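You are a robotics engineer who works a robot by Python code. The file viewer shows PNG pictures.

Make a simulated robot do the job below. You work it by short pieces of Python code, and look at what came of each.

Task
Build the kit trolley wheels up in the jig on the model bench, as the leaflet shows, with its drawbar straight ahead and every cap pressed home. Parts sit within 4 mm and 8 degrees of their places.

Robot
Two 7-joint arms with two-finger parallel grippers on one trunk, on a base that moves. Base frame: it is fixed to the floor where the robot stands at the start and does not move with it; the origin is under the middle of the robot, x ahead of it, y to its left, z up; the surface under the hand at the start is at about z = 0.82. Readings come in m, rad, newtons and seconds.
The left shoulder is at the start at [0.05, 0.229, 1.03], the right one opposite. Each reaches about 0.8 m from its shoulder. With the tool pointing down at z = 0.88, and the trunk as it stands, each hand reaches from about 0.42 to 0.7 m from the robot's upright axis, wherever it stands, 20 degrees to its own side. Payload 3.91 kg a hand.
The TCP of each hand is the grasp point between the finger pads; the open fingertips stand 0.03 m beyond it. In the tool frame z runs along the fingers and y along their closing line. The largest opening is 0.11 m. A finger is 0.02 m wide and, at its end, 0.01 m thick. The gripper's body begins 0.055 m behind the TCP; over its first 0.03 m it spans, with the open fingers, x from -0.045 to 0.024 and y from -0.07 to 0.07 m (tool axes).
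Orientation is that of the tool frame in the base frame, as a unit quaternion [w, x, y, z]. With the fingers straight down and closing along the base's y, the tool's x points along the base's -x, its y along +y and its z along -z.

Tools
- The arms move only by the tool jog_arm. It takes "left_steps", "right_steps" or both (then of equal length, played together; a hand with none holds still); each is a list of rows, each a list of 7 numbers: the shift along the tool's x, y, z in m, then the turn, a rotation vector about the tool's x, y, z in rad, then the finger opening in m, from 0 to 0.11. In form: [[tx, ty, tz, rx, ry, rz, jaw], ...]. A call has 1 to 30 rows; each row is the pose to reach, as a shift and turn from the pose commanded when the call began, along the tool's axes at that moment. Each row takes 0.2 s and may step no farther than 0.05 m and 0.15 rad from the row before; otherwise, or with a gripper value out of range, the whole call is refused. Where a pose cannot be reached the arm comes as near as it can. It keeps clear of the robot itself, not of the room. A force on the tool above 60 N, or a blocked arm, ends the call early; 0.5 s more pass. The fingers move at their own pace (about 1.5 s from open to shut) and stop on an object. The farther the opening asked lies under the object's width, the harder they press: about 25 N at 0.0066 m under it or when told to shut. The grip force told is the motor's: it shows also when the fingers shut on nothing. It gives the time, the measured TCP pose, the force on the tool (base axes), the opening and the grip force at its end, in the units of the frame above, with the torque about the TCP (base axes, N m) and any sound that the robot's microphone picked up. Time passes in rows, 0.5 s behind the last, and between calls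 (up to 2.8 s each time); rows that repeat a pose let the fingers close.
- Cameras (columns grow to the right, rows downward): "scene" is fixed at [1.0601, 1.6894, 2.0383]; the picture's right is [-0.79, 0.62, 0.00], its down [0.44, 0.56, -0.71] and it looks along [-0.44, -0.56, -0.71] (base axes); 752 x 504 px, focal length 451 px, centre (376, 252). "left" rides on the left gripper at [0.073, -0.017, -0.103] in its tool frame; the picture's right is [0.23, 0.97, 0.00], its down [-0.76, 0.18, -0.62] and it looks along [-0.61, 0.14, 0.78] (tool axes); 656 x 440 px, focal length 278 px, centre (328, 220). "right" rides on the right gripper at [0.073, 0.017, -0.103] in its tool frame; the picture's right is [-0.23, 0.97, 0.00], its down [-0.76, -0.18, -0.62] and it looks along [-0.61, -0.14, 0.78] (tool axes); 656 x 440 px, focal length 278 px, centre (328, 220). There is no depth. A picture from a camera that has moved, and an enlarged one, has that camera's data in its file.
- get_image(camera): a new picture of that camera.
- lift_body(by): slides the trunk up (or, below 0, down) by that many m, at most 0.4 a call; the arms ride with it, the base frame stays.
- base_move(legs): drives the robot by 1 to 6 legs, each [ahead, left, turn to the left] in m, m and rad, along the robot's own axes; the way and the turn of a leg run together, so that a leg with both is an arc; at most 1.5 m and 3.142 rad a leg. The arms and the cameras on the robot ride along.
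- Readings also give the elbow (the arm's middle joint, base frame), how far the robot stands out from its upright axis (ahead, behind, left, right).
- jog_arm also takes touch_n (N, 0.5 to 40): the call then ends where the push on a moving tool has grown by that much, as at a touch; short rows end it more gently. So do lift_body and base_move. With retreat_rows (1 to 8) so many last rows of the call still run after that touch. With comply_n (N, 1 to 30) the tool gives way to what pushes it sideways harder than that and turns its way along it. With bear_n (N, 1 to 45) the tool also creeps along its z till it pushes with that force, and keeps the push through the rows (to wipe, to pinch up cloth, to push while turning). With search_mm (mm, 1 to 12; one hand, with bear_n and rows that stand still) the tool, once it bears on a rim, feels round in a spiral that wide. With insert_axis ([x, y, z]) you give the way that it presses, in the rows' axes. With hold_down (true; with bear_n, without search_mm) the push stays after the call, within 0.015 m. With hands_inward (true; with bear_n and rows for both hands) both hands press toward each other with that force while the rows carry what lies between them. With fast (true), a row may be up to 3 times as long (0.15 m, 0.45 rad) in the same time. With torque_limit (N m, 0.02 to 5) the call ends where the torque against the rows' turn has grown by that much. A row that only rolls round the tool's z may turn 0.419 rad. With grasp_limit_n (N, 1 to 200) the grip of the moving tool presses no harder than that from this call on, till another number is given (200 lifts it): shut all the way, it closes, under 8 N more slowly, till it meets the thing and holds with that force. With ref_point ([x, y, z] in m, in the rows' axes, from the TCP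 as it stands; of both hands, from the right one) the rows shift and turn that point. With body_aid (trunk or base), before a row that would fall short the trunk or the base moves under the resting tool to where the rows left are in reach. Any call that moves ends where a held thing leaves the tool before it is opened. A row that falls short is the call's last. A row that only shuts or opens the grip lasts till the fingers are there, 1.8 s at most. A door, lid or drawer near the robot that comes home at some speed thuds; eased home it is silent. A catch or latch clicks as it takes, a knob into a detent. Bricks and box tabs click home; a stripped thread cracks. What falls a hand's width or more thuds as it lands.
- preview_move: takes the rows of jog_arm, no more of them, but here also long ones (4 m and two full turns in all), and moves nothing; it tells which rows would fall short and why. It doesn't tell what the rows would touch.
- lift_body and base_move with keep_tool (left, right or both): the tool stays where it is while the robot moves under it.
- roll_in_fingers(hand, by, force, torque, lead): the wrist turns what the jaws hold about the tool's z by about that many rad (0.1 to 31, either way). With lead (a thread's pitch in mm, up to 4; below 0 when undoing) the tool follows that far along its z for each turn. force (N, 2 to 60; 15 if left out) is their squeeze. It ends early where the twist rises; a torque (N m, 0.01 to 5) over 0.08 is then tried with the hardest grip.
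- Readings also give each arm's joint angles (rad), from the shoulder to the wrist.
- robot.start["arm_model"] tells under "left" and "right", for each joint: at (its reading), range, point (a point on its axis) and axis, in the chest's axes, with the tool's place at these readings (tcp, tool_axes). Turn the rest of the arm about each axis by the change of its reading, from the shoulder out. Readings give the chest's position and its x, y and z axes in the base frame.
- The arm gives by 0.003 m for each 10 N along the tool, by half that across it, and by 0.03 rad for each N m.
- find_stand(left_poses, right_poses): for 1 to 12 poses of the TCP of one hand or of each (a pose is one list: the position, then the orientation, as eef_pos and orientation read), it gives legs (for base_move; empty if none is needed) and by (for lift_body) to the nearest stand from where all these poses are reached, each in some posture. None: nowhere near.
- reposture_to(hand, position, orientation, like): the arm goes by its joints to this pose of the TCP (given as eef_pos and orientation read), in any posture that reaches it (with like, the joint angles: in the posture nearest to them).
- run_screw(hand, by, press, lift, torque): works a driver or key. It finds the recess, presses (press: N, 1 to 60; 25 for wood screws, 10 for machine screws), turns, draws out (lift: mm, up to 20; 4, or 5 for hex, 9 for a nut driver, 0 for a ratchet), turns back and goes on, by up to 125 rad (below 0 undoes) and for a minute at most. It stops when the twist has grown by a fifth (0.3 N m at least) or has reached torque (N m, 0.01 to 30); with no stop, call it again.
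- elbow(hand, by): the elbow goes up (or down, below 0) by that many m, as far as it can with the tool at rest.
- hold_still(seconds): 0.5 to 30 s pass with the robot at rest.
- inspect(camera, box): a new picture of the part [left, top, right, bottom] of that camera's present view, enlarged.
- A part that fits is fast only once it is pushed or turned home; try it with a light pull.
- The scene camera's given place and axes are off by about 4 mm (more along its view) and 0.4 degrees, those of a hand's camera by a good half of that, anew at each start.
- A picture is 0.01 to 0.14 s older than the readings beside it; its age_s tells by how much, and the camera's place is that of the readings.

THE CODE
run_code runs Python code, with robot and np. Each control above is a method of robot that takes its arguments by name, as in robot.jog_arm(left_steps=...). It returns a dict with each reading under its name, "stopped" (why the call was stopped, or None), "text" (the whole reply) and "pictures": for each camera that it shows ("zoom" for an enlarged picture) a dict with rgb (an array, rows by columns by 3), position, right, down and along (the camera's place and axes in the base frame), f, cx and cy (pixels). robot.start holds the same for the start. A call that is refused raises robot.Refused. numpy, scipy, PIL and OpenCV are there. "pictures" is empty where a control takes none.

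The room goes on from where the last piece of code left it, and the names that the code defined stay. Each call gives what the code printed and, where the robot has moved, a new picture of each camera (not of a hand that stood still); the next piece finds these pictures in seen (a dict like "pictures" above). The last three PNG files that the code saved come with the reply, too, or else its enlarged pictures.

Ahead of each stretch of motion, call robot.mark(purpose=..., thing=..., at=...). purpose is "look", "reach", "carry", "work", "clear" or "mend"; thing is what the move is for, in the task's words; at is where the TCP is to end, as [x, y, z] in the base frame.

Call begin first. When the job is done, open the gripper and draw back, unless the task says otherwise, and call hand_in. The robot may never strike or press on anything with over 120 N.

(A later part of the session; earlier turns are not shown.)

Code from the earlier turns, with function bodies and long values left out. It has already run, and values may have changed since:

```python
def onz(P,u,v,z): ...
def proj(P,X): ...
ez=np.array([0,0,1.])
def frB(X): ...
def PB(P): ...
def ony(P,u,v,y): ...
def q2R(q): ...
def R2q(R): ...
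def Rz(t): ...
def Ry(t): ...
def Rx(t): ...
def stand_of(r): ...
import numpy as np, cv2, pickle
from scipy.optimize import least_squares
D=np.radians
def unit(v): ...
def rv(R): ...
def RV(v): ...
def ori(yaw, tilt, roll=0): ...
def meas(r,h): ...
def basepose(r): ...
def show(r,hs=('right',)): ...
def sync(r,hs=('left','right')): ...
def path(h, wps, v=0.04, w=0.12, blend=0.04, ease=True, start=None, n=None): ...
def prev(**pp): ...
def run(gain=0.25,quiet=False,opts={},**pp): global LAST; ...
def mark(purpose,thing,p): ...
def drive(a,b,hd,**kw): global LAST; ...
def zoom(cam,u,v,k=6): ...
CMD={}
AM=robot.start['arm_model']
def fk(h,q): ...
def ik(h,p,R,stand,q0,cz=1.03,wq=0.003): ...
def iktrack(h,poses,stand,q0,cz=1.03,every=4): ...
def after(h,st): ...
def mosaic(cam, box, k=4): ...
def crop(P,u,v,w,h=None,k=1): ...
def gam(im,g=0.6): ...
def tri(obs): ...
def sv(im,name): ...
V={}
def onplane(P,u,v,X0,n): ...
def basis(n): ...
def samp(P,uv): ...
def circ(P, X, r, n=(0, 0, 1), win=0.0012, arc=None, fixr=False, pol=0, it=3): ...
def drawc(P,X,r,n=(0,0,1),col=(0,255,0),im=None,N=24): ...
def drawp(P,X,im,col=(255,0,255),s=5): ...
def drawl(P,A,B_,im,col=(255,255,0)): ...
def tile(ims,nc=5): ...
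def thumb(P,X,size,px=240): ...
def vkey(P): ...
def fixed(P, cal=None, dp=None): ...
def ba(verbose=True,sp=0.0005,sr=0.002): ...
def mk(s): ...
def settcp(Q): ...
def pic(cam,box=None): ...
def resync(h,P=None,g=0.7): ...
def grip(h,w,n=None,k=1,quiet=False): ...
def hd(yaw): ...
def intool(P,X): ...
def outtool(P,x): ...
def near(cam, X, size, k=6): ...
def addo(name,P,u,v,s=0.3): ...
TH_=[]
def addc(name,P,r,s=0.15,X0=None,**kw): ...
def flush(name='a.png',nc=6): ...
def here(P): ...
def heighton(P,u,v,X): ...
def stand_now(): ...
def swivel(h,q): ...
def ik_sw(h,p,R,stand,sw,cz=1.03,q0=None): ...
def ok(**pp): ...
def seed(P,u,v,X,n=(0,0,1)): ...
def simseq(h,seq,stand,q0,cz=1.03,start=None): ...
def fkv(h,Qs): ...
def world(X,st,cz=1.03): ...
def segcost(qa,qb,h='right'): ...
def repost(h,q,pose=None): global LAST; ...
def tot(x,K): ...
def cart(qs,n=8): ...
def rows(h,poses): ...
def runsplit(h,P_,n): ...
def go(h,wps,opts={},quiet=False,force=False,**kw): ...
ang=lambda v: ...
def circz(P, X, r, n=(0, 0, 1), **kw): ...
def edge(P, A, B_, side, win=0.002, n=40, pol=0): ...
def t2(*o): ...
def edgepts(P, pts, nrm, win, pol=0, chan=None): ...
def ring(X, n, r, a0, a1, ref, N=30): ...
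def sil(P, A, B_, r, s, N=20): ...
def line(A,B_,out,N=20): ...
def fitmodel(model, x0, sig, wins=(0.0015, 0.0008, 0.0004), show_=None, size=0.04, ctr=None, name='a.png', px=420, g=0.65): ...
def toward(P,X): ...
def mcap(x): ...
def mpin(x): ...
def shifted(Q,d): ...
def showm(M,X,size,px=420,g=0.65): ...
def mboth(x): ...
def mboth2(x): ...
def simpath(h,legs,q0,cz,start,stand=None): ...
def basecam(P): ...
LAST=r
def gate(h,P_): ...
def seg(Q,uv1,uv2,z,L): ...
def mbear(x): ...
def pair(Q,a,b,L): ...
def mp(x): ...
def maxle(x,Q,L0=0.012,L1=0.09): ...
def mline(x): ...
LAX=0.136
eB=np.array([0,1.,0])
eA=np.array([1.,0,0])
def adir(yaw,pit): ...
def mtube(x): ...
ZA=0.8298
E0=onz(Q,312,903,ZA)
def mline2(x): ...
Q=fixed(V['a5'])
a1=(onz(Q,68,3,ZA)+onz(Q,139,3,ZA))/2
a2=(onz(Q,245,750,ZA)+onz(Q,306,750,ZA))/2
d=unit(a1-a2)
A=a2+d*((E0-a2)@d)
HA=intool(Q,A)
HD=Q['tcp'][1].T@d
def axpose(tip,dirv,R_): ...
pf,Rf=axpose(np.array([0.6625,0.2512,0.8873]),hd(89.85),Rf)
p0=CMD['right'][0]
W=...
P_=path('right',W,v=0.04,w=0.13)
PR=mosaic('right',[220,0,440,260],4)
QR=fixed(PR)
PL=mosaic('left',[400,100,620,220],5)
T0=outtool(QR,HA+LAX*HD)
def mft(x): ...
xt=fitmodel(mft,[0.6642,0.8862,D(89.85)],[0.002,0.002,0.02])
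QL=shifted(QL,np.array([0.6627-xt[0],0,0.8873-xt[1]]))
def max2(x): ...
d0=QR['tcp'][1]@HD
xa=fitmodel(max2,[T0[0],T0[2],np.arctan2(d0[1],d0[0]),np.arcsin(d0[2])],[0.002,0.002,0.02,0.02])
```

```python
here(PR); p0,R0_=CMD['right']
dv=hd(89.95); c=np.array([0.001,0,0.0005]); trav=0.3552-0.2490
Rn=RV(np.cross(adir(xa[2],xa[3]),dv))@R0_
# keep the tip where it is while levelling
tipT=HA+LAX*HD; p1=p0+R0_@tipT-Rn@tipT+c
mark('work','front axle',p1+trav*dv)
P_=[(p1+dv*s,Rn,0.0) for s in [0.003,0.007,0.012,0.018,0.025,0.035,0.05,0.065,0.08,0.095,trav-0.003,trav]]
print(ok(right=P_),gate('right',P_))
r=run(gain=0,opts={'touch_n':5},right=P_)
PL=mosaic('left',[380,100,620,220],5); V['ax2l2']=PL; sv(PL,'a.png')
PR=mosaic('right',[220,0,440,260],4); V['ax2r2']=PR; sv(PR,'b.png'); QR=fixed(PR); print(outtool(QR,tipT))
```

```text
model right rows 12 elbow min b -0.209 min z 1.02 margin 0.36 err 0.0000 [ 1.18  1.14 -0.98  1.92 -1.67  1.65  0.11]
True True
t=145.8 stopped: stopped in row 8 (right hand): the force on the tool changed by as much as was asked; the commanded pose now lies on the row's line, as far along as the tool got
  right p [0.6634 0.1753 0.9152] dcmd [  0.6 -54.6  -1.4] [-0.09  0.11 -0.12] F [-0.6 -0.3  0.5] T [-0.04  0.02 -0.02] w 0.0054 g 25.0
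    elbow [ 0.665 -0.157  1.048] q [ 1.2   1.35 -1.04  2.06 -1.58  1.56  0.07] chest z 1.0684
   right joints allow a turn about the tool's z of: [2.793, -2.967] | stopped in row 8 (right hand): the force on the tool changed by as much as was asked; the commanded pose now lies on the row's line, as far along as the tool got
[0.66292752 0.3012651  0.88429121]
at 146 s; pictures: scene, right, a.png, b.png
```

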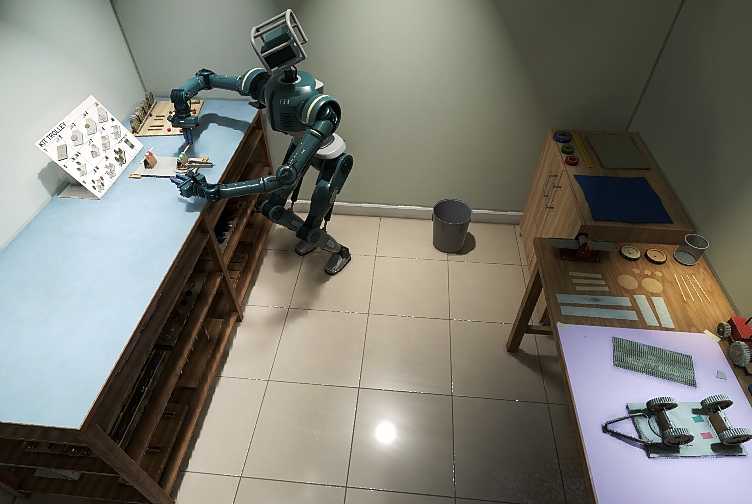

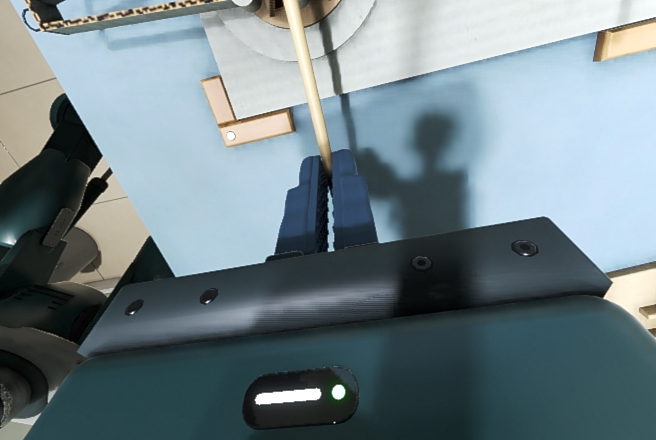

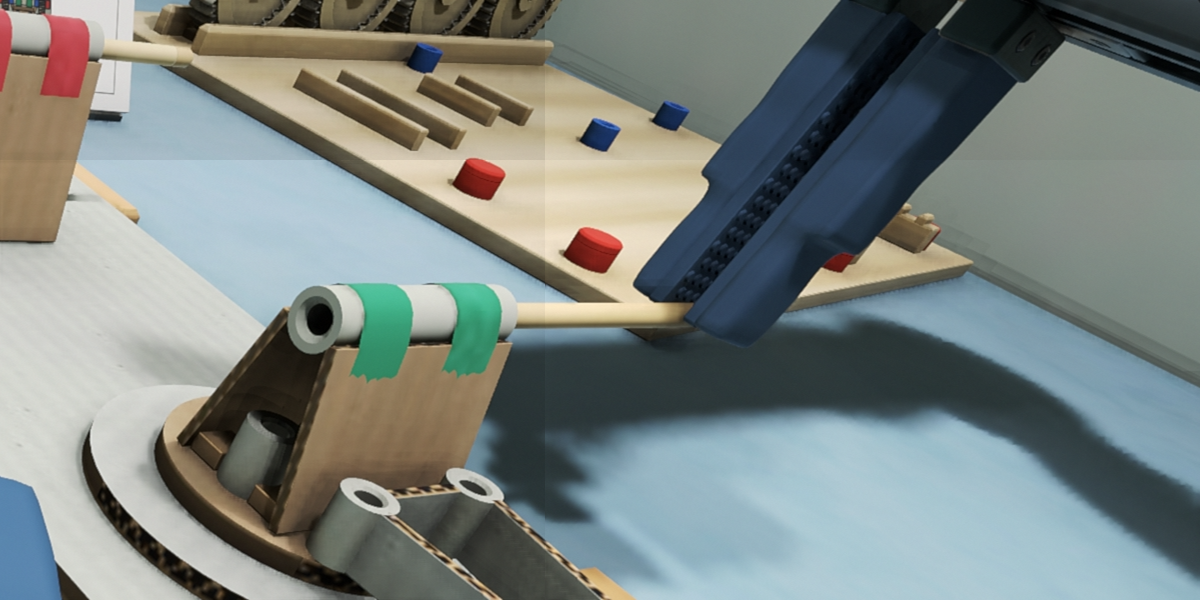

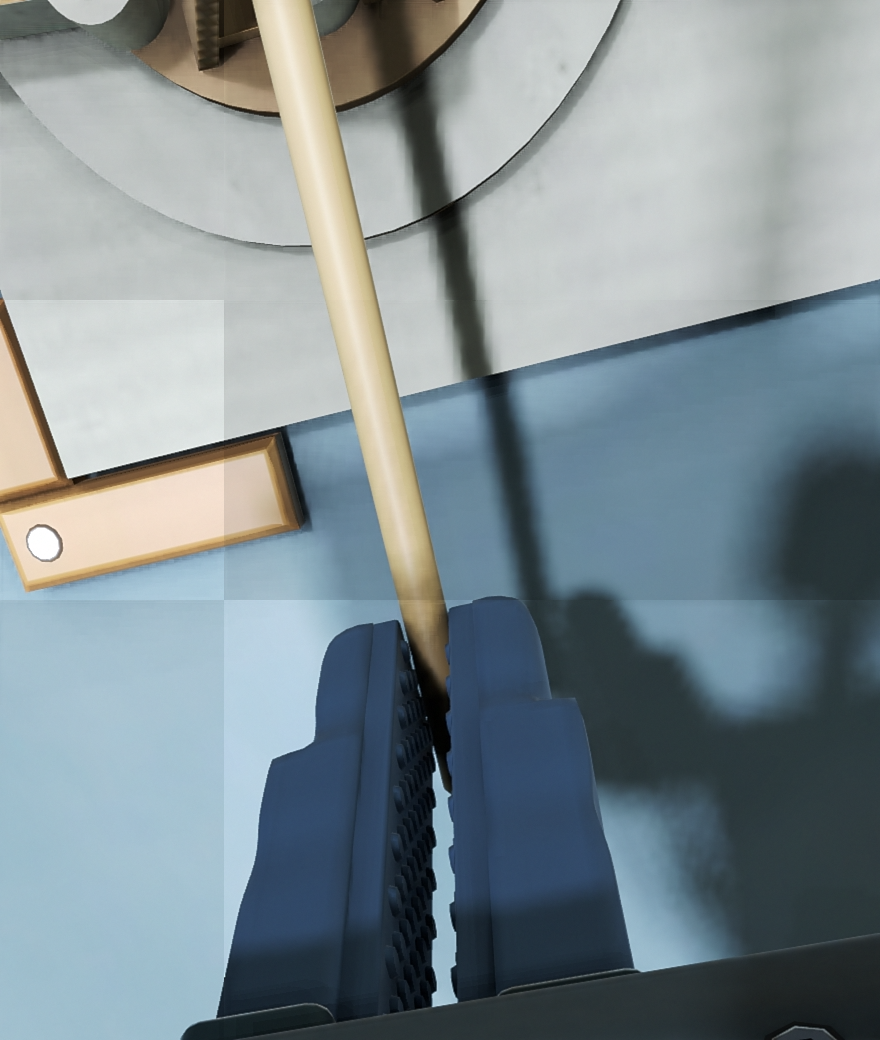

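```python
TH_.clear()
QL=fixed(PL); xt=fitmodel(mft,[0.6642,0.8862,D(90)],[0.002,0.002,0.02]); print(np.degrees(xt[2]))
QL=shifted(QL,np.array([0.6627-xt[0],0,0.8873-xt[1]]))
def max3(x):
    T=np.array([x[0],0.259,x[1]]); d=adir(x[2],x[3])
    return [(QR,sil(QR,T-0.06*d,T-0.006*d,0.003,s,24),{}) for s in(1,-1)]+[(QL,sil(QL,T-0.05*d,T-0.012*d,0.003,-1,24),{}),(QL,sil(QL,T-0.055*d,T-0.012*d,0.003,1,24),{})]
xa=fitmodel(max3,[0.6627,0.8868,D(90),0],[0.002,0.002,0.02,0.02]); print(np.degrees(xa[2:]))
showm(max3(xa),[0.6627,0.235,0.887],0.08,600); flush(nc=3)
print(LAST['text'])
```

```text
fit [0.6643 0.8859 1.5492] sd*1e3 [0.09 0.07 2.73] res [0.05 0.24]
88.76500284855393
  fit [0.6631 0.8879 1.568  0.0093] sd*1e3 [0.07 0.13 1.8  3.37] res [0.04 0.03 0.03 0.13]
[89.83702153  0.53535654]
time_s: 145.8
left_eef_pos: [0.7612, -0.0288, 0.9184]
left_orientation: [0.394, 0.588, -0.396, 0.585]
left_force: [0.2, 0.5, 1.1]
left_ft_torque: [0.0, 0.02, 0.01]
left_width: 0.0197
left_grasp_force: 0.1
left_joint angles: [1.049, 0.14, -0.948, 0.88, -0.768, 0.834, -1.522]
left_elbow: [0.4037, 0.2375, 0.9251]
right_eef_pos: [0.604, -0.3255, 0.9152]
right_orientation: [-0.039, 0.913, 0.395, 0.092]
right_force: [-0.6, 0.2, 0.5]
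right_ft_torque: [-0.02, 0.04, -0.02]
right_width: 0.0054
right_grasp_force: 25.0
right_joint angles: [1.201, 1.354, -1.038, 2.059, -1.58, 1.559, 0.072]
right_elbow: [0.3779, -0.5687, 1.0484]
right joints allow a turn about the tool's z of: [2.793, -2.967]
trunk travel left (down, up): [-0.287, 0.216]
robot x, y, heading: [0.1414, -0.081, 0.203]
stands out: [0.665, 0.295, 0.331, 0.594]
chest position: [0.1401, -0.0791, 1.0684]
chest axes: [[0.9786, 0.2057, 0.0], [-0.2057, 0.9786, 0.0001], [0.0, -0.0001, 1.0]]
stopped in row 8 (right hand): the force on the tool changed by as much as was asked; the commanded pose now lies on the row's line, as far along as the tool got
at 146 s; pictures: a.png
```

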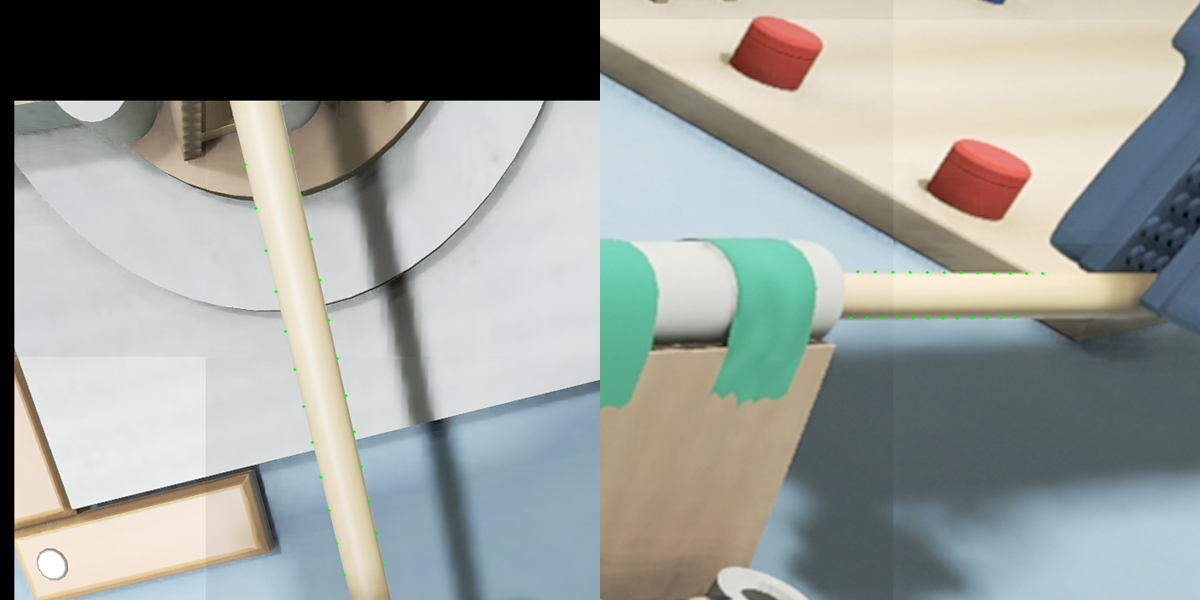

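```python
here(PR); p0,R0_=CMD['right']; print(p0)
trav=0.3552-0.3015
P_=[(p0+dv*s+np.array([-0.0002,0,0.0008])*min(1,s/0.006),R0_,0.0) for s in [0.003,0.008,0.015,0.025,0.035,0.045,trav-0.003,trav]]
r=run(gain=0,opts={'touch_n':7},right=P_)
PL=mosaic('left',[380,100,620,220],5); V['ax2l3']=PL; sv(PL,'a.png')
PR=mosaic('right',[220,0,440,260],4); V['ax2r3']=PR; sv(PR,'b.png'); QR=fixed(PR); print(outtool(QR,tipT))
```

```text
[0.66271842 0.17576833 0.91555311]
t=148.5 stopped: None
  right p [0.6625 0.228  0.9173] dcmd [-0.  -1.5  0.9] [0.54 0.11 0.08] F [ 0.6 -0.2  0.4] T [-0.02 -0.01 -0.02] w 0.0054 g 24.8
    elbow [ 0.68  -0.104  1.034] q [ 1.24  1.16 -1.05  1.93 -1.64  1.61  0.11] chest z 1.0685
   right joints allow a turn about the tool's z of: [2.793, -2.967]
[0.66245936 0.35348289 0.8863715 ]
at 149 s; pictures: scene, right, a.png, b.png
```

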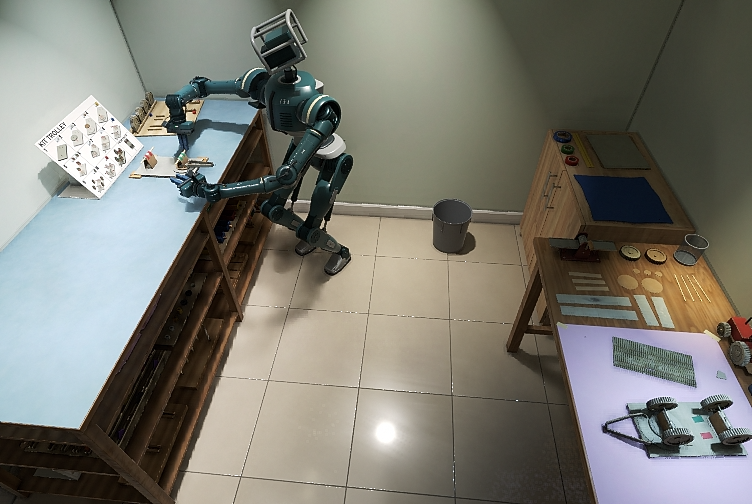

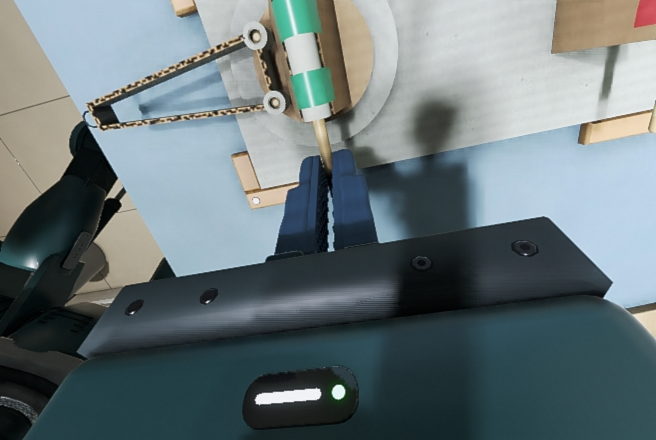

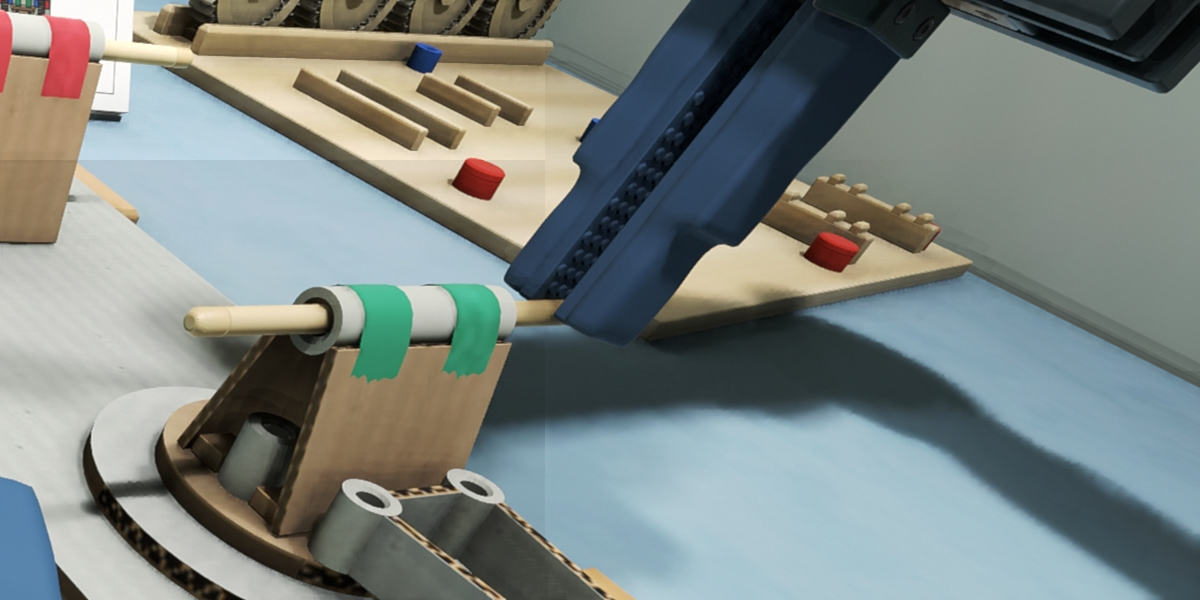

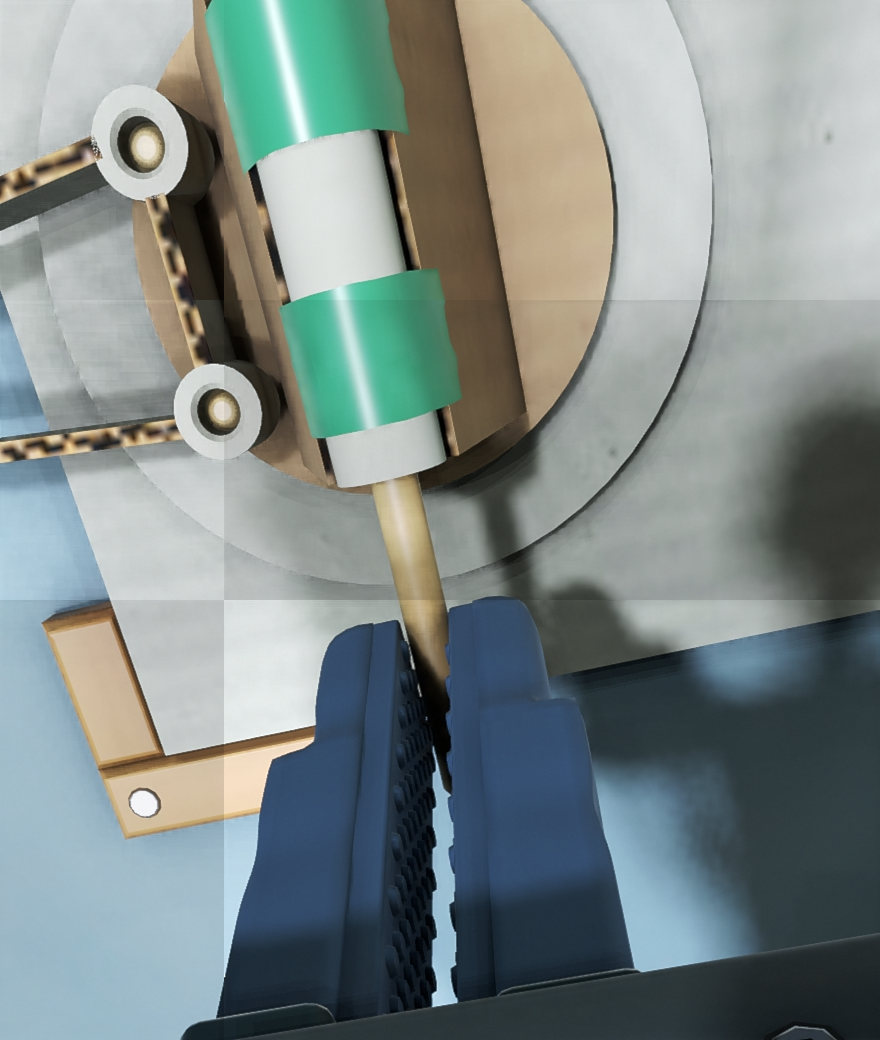

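```python
TH_.clear()
QL=fixed(PL)
def mft2(x):
    C=np.array([x[0],0.3152,x[1]]); d=hd(np.degrees(x[2]))
    return [(QL,ring(C,d,0.007,-120,170,-eA,30),{}),(QL,ring(C-0.056*d,d,0.007,0,100,-eA,16),{})]
xt=fitmodel(mft2,[0.6642,0.8862,D(90)],[0.002,0.002,0.02]); print(np.degrees(xt[2]))
showm(mft2(xt),[0.6627,0.32,0.887],0.07,700)
T=thumb(QL,[0.664,0.352,0.886],0.015,700); im=gam(T['rgb'],0.8)
for bb_ in (0.353,0.354,0.355,0.356): drawp(T,[xt[0],bb_,xt[1]-0.0003],im)
TH_.append(im); flush(nc=3)
print(list(V.keys()))
print(np.round(AM['right']['range'],2))
```

```text
fit [0.664  0.8859 1.5581] sd*1e3 [0.08 0.06 2.81] res [0.04 0.33]
89.27114987815352
['r1', 'l1', 'r2', 'r2b', 'r2c', 'l2', 'r2f', 'r3', 'r3b', 'g1', 'g2', 'l2b', 'g2b', 'g3', 'g3w', 'l2c', 'g3a', 'g3b', 'l2d', 'r4', 'r5', 'r5l', 'r5r', 'r5m', 'b1', 'b2', 'b3', 'y1', 'l3', 'y1b', 'y2', 'y3', 'y4', 'l4', 'y5', 'l5', 'y6', 'l6', 'y7', 'l7', 'l8', 'r6', 'r6b', 'r7', 'r8', 'l9', 'l10', 'r9', 'r10', 'l11', 'r11', 'l12', 'l13', 'r12', 'l14', 'r12w', 'r12a', 'r13', 'r14', 'l15', 'l16', 'a1', 'l17', 'a1b', 'r12b', 'a2', 'a2b', 'a3', 'l18', 'l19', 'a4', 'l20', 'a4w', 'a5', 'ft_l', 'ax2r', 'ax2l', 'ax2l2', 'ax2r2', 'ax2l3', 'ax2r3']
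[[-1.15  2.97]
 [-0.4   2.57]
 [-2.57  2.57]
 [ 0.03  2.51]
 [-2.86  2.86]
 [-2.01  2.01]
 [-3.    3.  ]]
at 149 s; pictures: a.png
```

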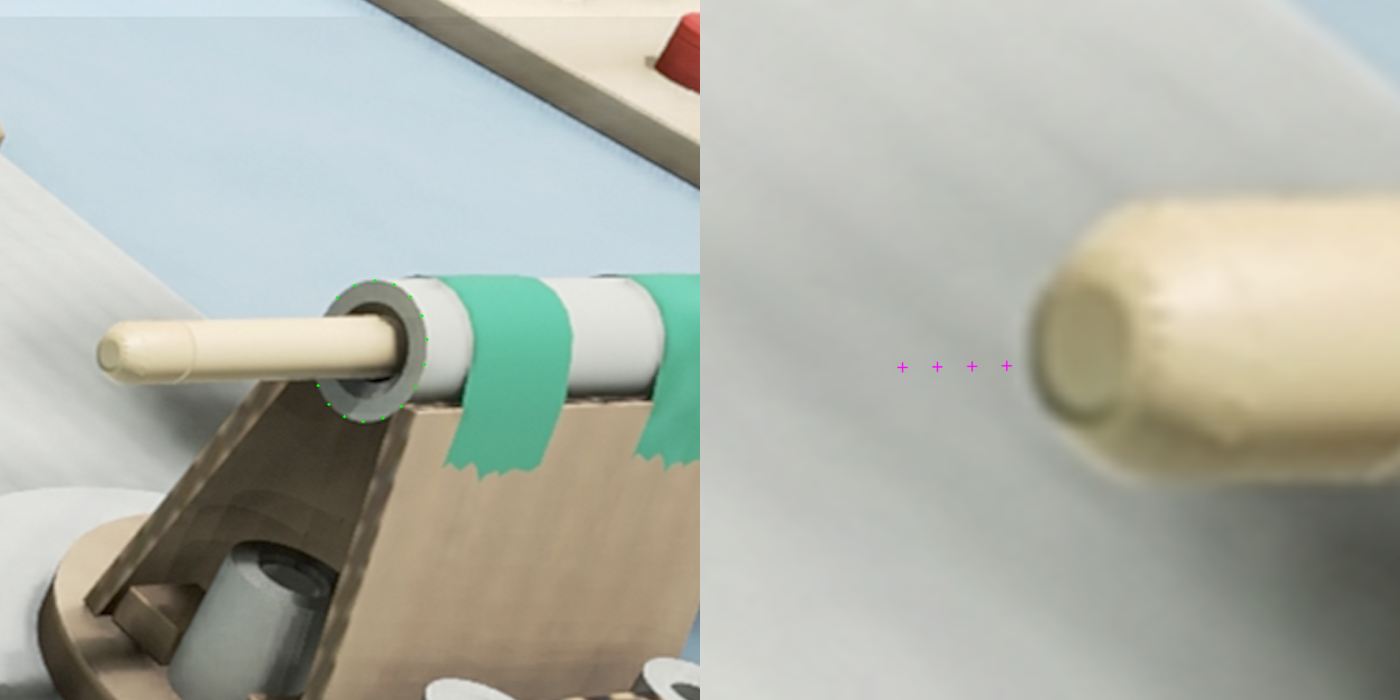

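```python
QR=fixed(PR)
def mtr(x):
    C=np.array([x[0],x[1],0.8873]); return [(QR,ring(C,eB,0.007,-70,70,ez,30),{}),(QR,sil(QR,C+0.001*eB,C+0.005*eB,0.007,1,8),{}),(QR,sil(QR,C+0.001*eB,C+0.005*eB,0.007,-1,8),{})]
TH_.clear()
x=fitmodel(mtr,[0.6626,0.2592],[0.002,0.002]); showm(mtr(x),[0.6626,0.245,0.887],0.06,700)
T=thumb(QR,outtool(QR,HA)+0.004*eB,0.025,700); im=gam(T['rgb'],0.5)
for s in (-0.002,0,0.002): drawp(T,outtool(QR,HA+s*HD),im)
TH_.append(im); flush(nc=2); print(outtool(QR,HA))
# rear axle in the left camera
QL=fixed(mosaic('left',[330,80,440,130],6)); V['rear_l']=QL
T=thumb(QL,[0.822,0.29,0.887],0.12,1000); im=gam(T['rgb'],0.8)
for bb_ in (0.2192,0.2592,0.3152,0.3552): drawp(T,[0.8225+0.0015,bb_,0.8873-0.0013],im)
sv(im[300:700],'b.png')
```

```text
fit [0.6625 0.2606] sd*1e3 [0.03 0.04] res [0.03 0.04 0.07]
[0.66212536 0.21748388 0.88676871]
at 149 s; pictures: a.png, b.png
```

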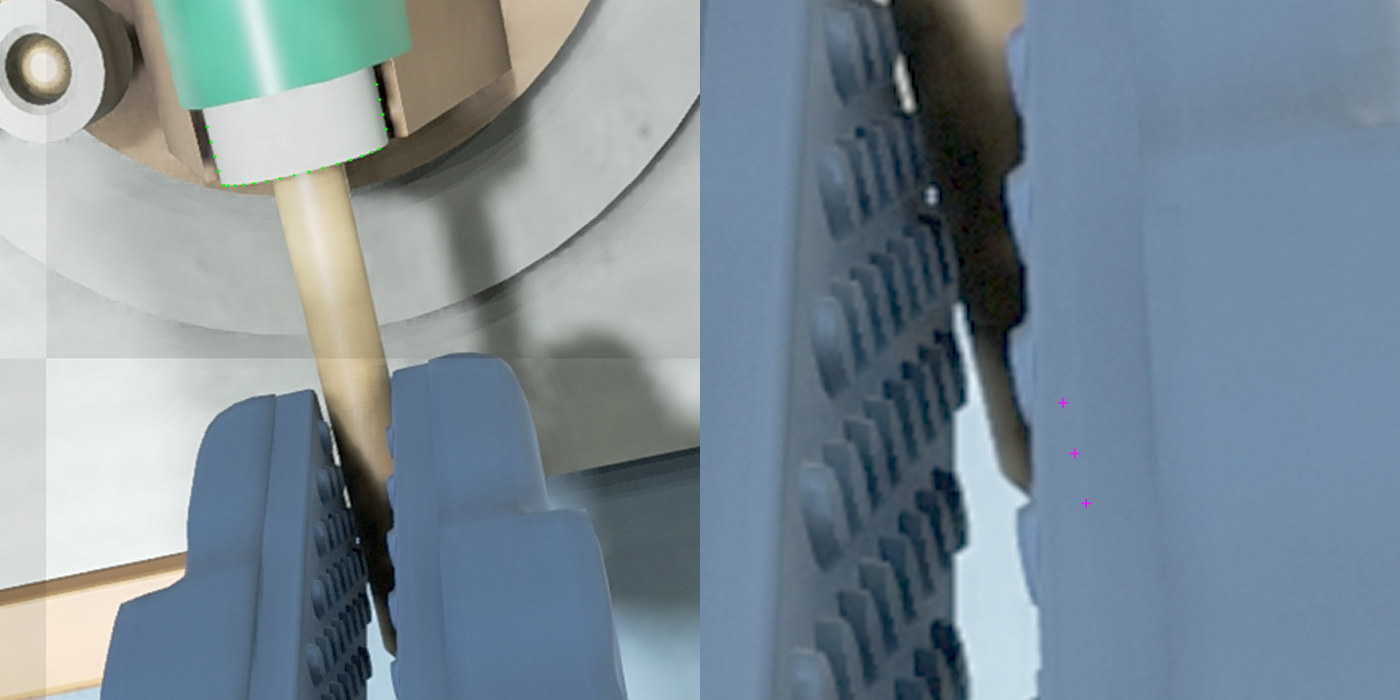

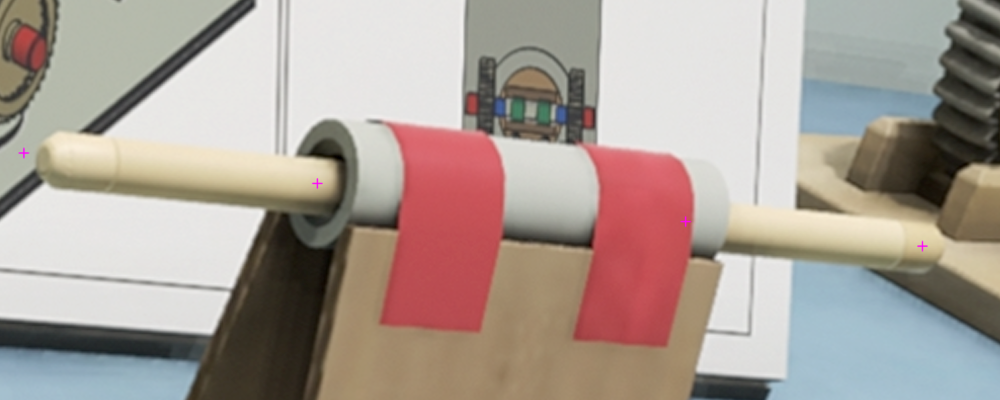

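```python
st=stand_now(); cz=LAST['chest position'][2]; lo,hi=np.array(AM['right']['range']).T
SH0=np.array([-0.0092,0,0.0315])+0.0055*np.array([0.7071,0,-0.7071])   # spacer centre in the tool
ENDS={'FR':np.array([0.6626,0.235,0.887]),'RR':np.array([0.822,0.235,0.887]),'FL':np.array([0.6626,0.355,0.887]),'RL':np.array([0.822,0.355,0.887])}
def best(h,p,R,sws=(20,40,60,80,100),cz=cz,st=st):
    lo,hi=np.array(AM[h]['range']).T; o=[]
    for sw in sws:
        q,e,el=ik_sw(h,p,R,st,sw,cz)
        o.append((sw,e,np.min(np.minimum(q-lo,hi-q)),q,el))
    return o
for nm,X in ENDS.items():
    for rho in (-30,0,30,45):
        R=Ry(-D(rho))@ori(-90,-45); p=X-R@SH0
        o=best('right',p,R,sws=(45,75))
        print(nm,rho,np.round(R[:,2],2),' | '.join('sw%d e%.3f m%.2f %s'%(s,e,m,np.round(q,2)) for s,e,m,q,el in o))
print(swivel('right',np.array(LAST['right_joint angles'])))
```

```text
FR -30 [-0.35  0.71 -0.61] sw45 e0.027 m0.02 [ 0.37  0.37  0.49  1.9   1.25 -1.99 -0.17] | sw75 e0.019 m0.02 [ 1.8  -0.26  1.97  1.9   1.88  1.99  1.18]
FR 0 [-0.    0.71 -0.71] sw45 e0.024 m0.02 [ 0.33  0.21  0.49  2.18  0.82 -1.99 -0.56] | sw75 e0.023 m0.02 [ 1.96 -0.38  2.08  2.16  2.01  1.66  0.75]
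FR 30 [ 0.35  0.71 -0.61] sw45 e0.006 m0.02 [ 0.46 -0.38  0.68  2.41  0.1  -1.91 -1.51] | sw75 e0.021 m0.02 [ 0.47 -0.38  0.69  2.4   0.1  -1.93 -1.52]
FR 45 [ 0.5   0.71 -0.5 ] sw45 e0.009 m0.02 [ 0.24 -0.38  0.54  2.48  0.16 -1.61 -1.59] | sw75 e0.024 m0.02 [ 0.25 -0.38  0.55  2.47  0.16 -1.62 -1.59]
RR -30 [-0.35  0.71 -0.61] sw45 e0.023 m0.02 [ 0.79  0.55  0.48  1.1  -2.12  1.99  2.52] | sw75 e0.015 m0.02 [1.61 0.18 1.81 1.1  2.1  1.99 1.57]
RR 0 [-0.    0.71 -0.71] sw45 e0.015 m0.02 [ 1.31 -0.08  1.37  1.53  2.61  1.99  1.35] | sw75 e0.001 m0.02 [ 1.36 -0.07  1.42  1.53  2.55  1.99  1.31]
RR 30 [ 0.35  0.71 -0.61] sw45 e0.000 m0.19 [ 0.88 -0.14  1.01  1.85  0.01 -1.82 -1.79] | sw75 e0.000 m0.11 [ 1.27 -0.29  1.43  1.85  2.75  1.74  0.93]
RR 45 [ 0.5   0.71 -0.5 ] sw45 e0.000 m0.17 [ 0.79 -0.23  1.02  1.96  0.1  -1.63 -1.98] | sw75 e0.000 m0.03 [ 1.22 -0.38  1.46  1.96 -0.21 -1.6  -2.42]
FL -30 [-0.35  0.71 -0.61] sw45 e0.018 m0.02 [ 0.66  0.08  0.41  1.65  0.81 -1.99 -0.32] | sw75 e0.018 m0.02 [ 1.7  -0.38  1.92  1.6   2.14  1.9   1.57]
FL 0 [-0.    0.71 -0.71] sw45 e0.004 m0.02 [ 0.76 -0.38  0.65  1.92 -0.01 -1.99 -1.09] | sw75 e0.018 m0.02 [ 0.77 -0.38  0.66  1.91 -0.01 -1.99 -1.09]
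FL 30 [ 0.35  0.71 -0.61] sw45 e0.008 m0.02 [ 0.48 -0.38  0.36  2.12 -0.06 -1.63 -1.27] | sw75 e0.023 m0.02 [ 0.48 -0.38  0.37  2.12 -0.06 -1.64 -1.27]
FL 45 [ 0.5   0.71 -0.5 ] sw45 e0.010 m0.02 [ 0.32 -0.38  0.24  2.17 -0.11 -1.38 -1.37] | sw75 e0.025 m0.02 [ 0.33 -0.38  0.25  2.17 -0.11 -1.38 -1.37]
RL -30 [-0.35  0.71 -0.61] sw45 e0.000 m0.10 [ 1.22  0.22  0.93  0.75  0.13 -1.91 -0.92] | sw75 e0.000 m0.13 [1.39 0.14 1.38 0.75 2.72 1.88 2.02]
RL 0 [-0.    0.71 -0.71] sw45 e0.000 m0.19 [ 1.09 -0.04  0.9   1.27 -0.05 -1.82 -1.27] | sw75 e0.000 m0.23 [ 1.37 -0.17  1.36  1.27  2.61  1.73  1.57]
RL 30 [ 0.35  0.71 -0.61] sw45 e0.008 m0.02 [ 1.11 -0.36  1.11  1.6   2.84  1.49  1.31] | sw75 e0.004 m0.02 [ 1.2  -0.38  1.24  1.6   2.78  1.47  1.22]
RL 45 [ 0.5   0.71 -0.5 ] sw45 e0.000 m0.08 [ 0.84 -0.33  0.84  1.71 -0.05 -1.33 -1.83] | sw75 e0.011 m0.02 [ 0.93 -0.38  0.97  1.7  -0.11 -1.33 -1.94]
-76.75334500209469
at 149 s; pictures: none, as the robot has not moved
```

```python
def iks(h,p,R,sw,cz=None,st=None,seeds=None):
    cz=cz or LAST['chest position'][2]; st=st or stand_now()
    Rb=Rz(D(st[2])); pc=Rb.T@(np.array(p)-[st[0],st[1],cz]); Rc=Rb.T@R
    lo,hi=np.array(AM[h]['range']).T; out=[]
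    def f(q):
        a,b,_=fk(h,q); return np.r_[a-pc,0.2*rv(b@Rc.T),0.0003*((swivel(h,q)-sw+180)%360-180)]
    for q0_ in seeds or [[1.2,1.2,-1,1.6,-1.5,1.3,q7] for q7 in (-2.5,0,2.5)]:
        s=least_squares(f,np.clip(q0_,lo+0.03,hi-0.03),bounds=(lo+0.02,hi-0.02),max_nfev=40)
        out.append((np.linalg.norm(s.fun[:6]),s.x))
    e,q=min(out,key=lambda t:t[0]); el=Rb@fk(h,q)[2][3]+[st[0],st[1],cz]
    return q,e,el,np.min(np.minimum(q-lo,hi-q))
for nm,X in ENDS.items():
    for rho in (-30,-15,0,15,30,45):
        R=Ry(-D(rho))@ori(-90,-45); p=X-R@SH0
        print(nm,rho,np.round(R[:,2],2),' | '.join('sw%d e%.3f m%.2f %s'%(s,e,m,np.round(q,2)) for s in (-55,-80) for q,e,el,m in [iks('right',p,R,s)]))
for nm,X in (('A',[0.9347,-0.2005,0.8333]),('B',[1.031,-0.1657,0.8333]),('C',[0.9758,-0.3248,0.8333])):
    for yaw in (-60,-30,0,30):
        R=ori(yaw,45); p=np.array(X)-R@SH0; q,e,el,m=iks('right',p,R,-70); print(nm,yaw,'e%.3f m%.2f'%(e,m),np.round(q,2),np.round(el,2))
```

```text
FR -30 [-0.35  0.71 -0.61] sw-55 e0.001 m0.02 [ 0.1   1.12  0.07  1.89 -1.29  1.22  2.98] | sw-80 e0.000 m0.10 [ 0.11  1.35 -0.12  1.89 -1.09  1.    2.9 ]
FR -15 [-0.18  0.71 -0.68] sw-55 e0.003 m0.02 [ 0.09  0.94  0.21  2.03 -1.64  1.37  2.98] | sw-80 e0.000 m0.03 [-0.03  1.37  0.04  2.04 -1.37  0.93  2.98]
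FR 0 [-0.    0.71 -0.71] sw-55 e0.010 m0.02 [ 2.45  1.62 -2.55  2.15 -1.53  0.72  2.98] | sw-80 e0.010 m0.02 [ 2.45  1.62 -2.55  2.15 -1.53  0.72  2.98]
FR 15 [ 0.18  0.71 -0.68] sw-55 e0.001 m0.02 [ 2.42  1.61 -2.55  2.31 -2.06  0.75 -2.97] | sw-80 e0.000 m0.02 [ 2.42  1.6  -2.55  2.31 -2.06  0.74 -2.96]
FR 30 [ 0.35  0.71 -0.61] sw-55 e0.001 m0.02 [-0.13  1.33  0.    2.41 -2.46  0.97 -2.98] | sw-80 e0.000 m0.02 [-0.14  1.35  0.01  2.41 -2.45  0.96 -2.98]
FR 45 [ 0.5   0.71 -0.5 ] sw-55 e0.000 m0.04 [-0.13  0.89  0.04  2.48  0.37 -1.19 -0.26] | sw-80 e0.000 m0.04 [-0.08  1.3  -0.17  2.48  0.3  -1.05  0.18]
RR -30 [-0.35  0.71 -0.61] sw-55 e0.000 m0.42 [ 0.76  1.03 -0.34  1.1  -1.28  1.52  2.58] | sw-80 e0.000 m0.53 [ 1.07  1.21 -1.    1.1  -0.89  1.32  2.47]
RR -15 [-0.18  0.71 -0.68] sw-55 e0.000 m0.44 [ 0.6   1.06 -0.19  1.33 -1.44  1.4   2.56] | sw-80 e0.000 m0.53 [ 0.94  1.29 -0.87  1.33 -1.07  1.14  2.47]
RR 0 [-0.    0.71 -0.71] sw-55 e0.000 m0.46 [ 0.43  1.06 -0.06  1.53 -1.63  1.28  2.54] | sw-80 e0.000 m0.50 [ 0.72  1.35 -0.65  1.53 -1.31  0.98  2.5 ]
RR 15 [ 0.18  0.71 -0.68] sw-55 e0.000 m0.48 [ 0.28  1.05  0.05  1.71 -1.85  1.17  2.52] | sw-80 e0.000 m0.42 [ 0.43  1.37 -0.38  1.71 -1.6   0.84  2.58]
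RR 30 [ 0.35  0.71 -0.61] sw-55 e0.000 m0.51 [ 0.15  1.01  0.12  1.85 -2.1   1.06  2.5 ] | sw-80 e0.000 m0.31 [ 0.16  1.35 -0.16  1.85 -1.97  0.74  2.7 ]
RR 45 [ 0.5   0.71 -0.5 ] sw-55 e0.000 m0.56 [ 0.03  0.96  0.16  1.96  0.77 -0.93 -0.67] | sw-80 e0.000 m0.56 [-0.01  1.31 -0.06  1.96  0.75 -0.67 -0.3 ]
FL -30 [-0.35  0.71 -0.61] sw-55 e0.003 m0.02 [ 1.1   1.12 -1.11  1.63 -1.13  0.9   2.98] | sw-80 e0.000 m0.02 [ 1.2   1.14 -1.25  1.64 -1.09  0.86  2.98]
FL -15 [-0.18  0.71 -0.68] sw-55 e0.006 m0.02 [ 1.71  1.16 -1.87  1.76 -1.16  0.62  2.98] | sw-80 e0.003 m0.02 [ 1.85  1.14 -2.04  1.77 -1.11  0.57  2.98]
FL 0 [-0.    0.71 -0.71] sw-55 e0.001 m0.02 [ 0.53  0.61 -0.16  1.91 -2.17  1.48  2.98] | sw-80 e0.001 m0.02 [ 1.19  1.15 -1.21  1.92 -1.83  0.85 -2.98]
FL 15 [ 0.18  0.71 -0.68] sw-55 e0.001 m0.02 [ 0.51  0.67 -0.27  2.03 -2.38  1.4   2.98] | sw-80 e0.000 m0.11 [ 1.09  1.12 -1.12  2.03 -2.18  0.96 -2.89]
FL 30 [ 0.35  0.71 -0.61] sw-55 e0.000 m0.02 [ 0.49  0.72 -0.39  2.12 -2.62  1.35  2.98] | sw-80 e0.000 m0.17 [ 1.06  1.09 -1.16  2.12 -2.52  1.06 -2.83]
FL 45 [ 0.5   0.71 -0.5 ] sw-55 e0.000 m0.34 [ 0.53  0.8  -0.6   2.17  0.25 -1.28 -0.09] | sw-80 e0.000 m0.34 [ 1.02  1.04 -1.21  2.17  0.31 -1.17  0.31]
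RL -30 [-0.35  0.71 -0.61] sw-55 e0.000 m0.46 [ 1.15  0.78 -0.72  0.75 -1.31  1.42  2.54] | sw-80 e0.000 m0.53 [ 1.35  0.86 -1.27  0.75 -0.88  1.28  2.47]
RL -15 [-0.18  0.71 -0.68] sw-55 e0.000 m0.42 [ 1.03  0.85 -0.63  1.04 -1.5   1.29  2.58] | sw-80 e0.000 m0.48 [ 1.31  0.97 -1.24  1.04 -1.1   1.08  2.52]
RL 0 [-0.    0.71 -0.71] sw-55 e0.000 m0.39 [ 0.92  0.88 -0.56  1.27 -1.73  1.18  2.61] | sw-80 e0.000 m0.40 [ 1.26  1.05 -1.2   1.27 -1.38  0.92  2.6 ]
RL 15 [ 0.18  0.71 -0.68] sw-55 e0.000 m0.37 [ 0.81  0.89 -0.49  1.46 -1.98  1.1   2.63] | sw-80 e0.000 m0.27 [ 1.19  1.09 -1.15  1.46 -1.72  0.81  2.73]
RL 30 [ 0.35  0.71 -0.61] sw-55 e0.000 m0.35 [ 0.7   0.89 -0.45  1.61 -2.26  1.02  2.65] | sw-80 e0.000 m0.11 [ 1.1   1.11 -1.1   1.61 -2.11  0.76  2.89]
RL 45 [ 0.5   0.71 -0.5 ] sw-55 e0.000 m0.30 [ 0.59  0.87 -0.43  1.71 -2.56  0.93  2.67] | sw-80 e0.000 m0.02 [ 0.91  1.09 -0.95  1.71 -2.52  0.77  2.98]
A -60 e0.002 m0.02 [ 2.51  1.78 -2.55  1.41 -2.51  1.63  1.73] [ 0.61 -0.25  1.02]
A -30 e0.000 m0.21 [ 2.4   2.09 -2.21  1.65 -2.65  1.38  1.17] [ 0.55 -0.28  0.96]
A 0 e0.000 m0.34 [ 2.22  2.22 -2.    1.65 -2.31  1.    0.53] [ 0.51 -0.31  0.96]
A 30 e0.000 m0.35 [ 2.17  2.21 -1.9   1.41 -1.65  0.94 -0.41] [ 0.51 -0.32  0.97]
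B -60 e0.000 m0.14 [ 0.9   1.18 -0.65  0.7  -2.72  1.45  1.46] [ 0.67 -0.12  1.  ]
B -30 e0.000 m0.24 [-0.04  1.26  0.26  1.15 -2.63  1.23  1.1 ] [ 0.63 -0.21  0.98]
B 0 e0.000 m0.18 [ 2.62  1.94 -2.38  1.21 -2.26  0.92  0.46] [ 0.59 -0.25  0.98]
B 30 e0.000 m0.24 [ 2.61  1.89 -2.33  0.92 -1.56  0.9  -0.56] [ 0.6  -0.25  0.99]
C -60 e0.000 m0.13 [ 2.7   1.89 -2.44  1.03 -2.7   1.4   1.33] [ 0.6  -0.24  0.98]
C -30 e0.000 m0.36 [ 2.29  2.07 -2.03  1.26 -2.5   1.08  0.85] [ 0.55 -0.29  0.97]
C 0 e0.000 m0.42 [ 2.17  2.14 -1.88  1.16 -1.95  0.85  0.02] [ 0.53 -0.31  0.98]
C 30 e0.000 m0.59 [ 2.2   1.97 -1.87  0.66 -1.3   1.07 -1.02] [ 0.57 -0.29  1.  ]
at 149 s; pictures: none, as the robot has not moved
```

```python
S=pic('scene'); u,v=proj(S,[0.62,0.36,0.98]); Z=zoom('scene',u,v,6); sv(gam(Z['rgb'],0.7),'c.png')
Q=fixed(V['a4w']); print(Q['rgb'].shape,Q['position'],Q['along']); sv(gam(Q['rgb'],0.75),'a.png')
Q=fixed(V['r5']); print(Q['rgb'].shape,Q['position'],Q['along']); sv(gam(Q['rgb'],0.75),'b.png')
```

```text
(1450, 1150, 3) [ 0.97473369 -0.24945365  1.00371415] [-0.0419959   0.45911333 -0.88738452]
(1080, 1640, 3) [ 0.98650581 -0.16071237  1.03614742] [-0.19877667  0.10487401 -0.9744174 ]
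at 149 s; pictures: c.png, a.png, b.png
```

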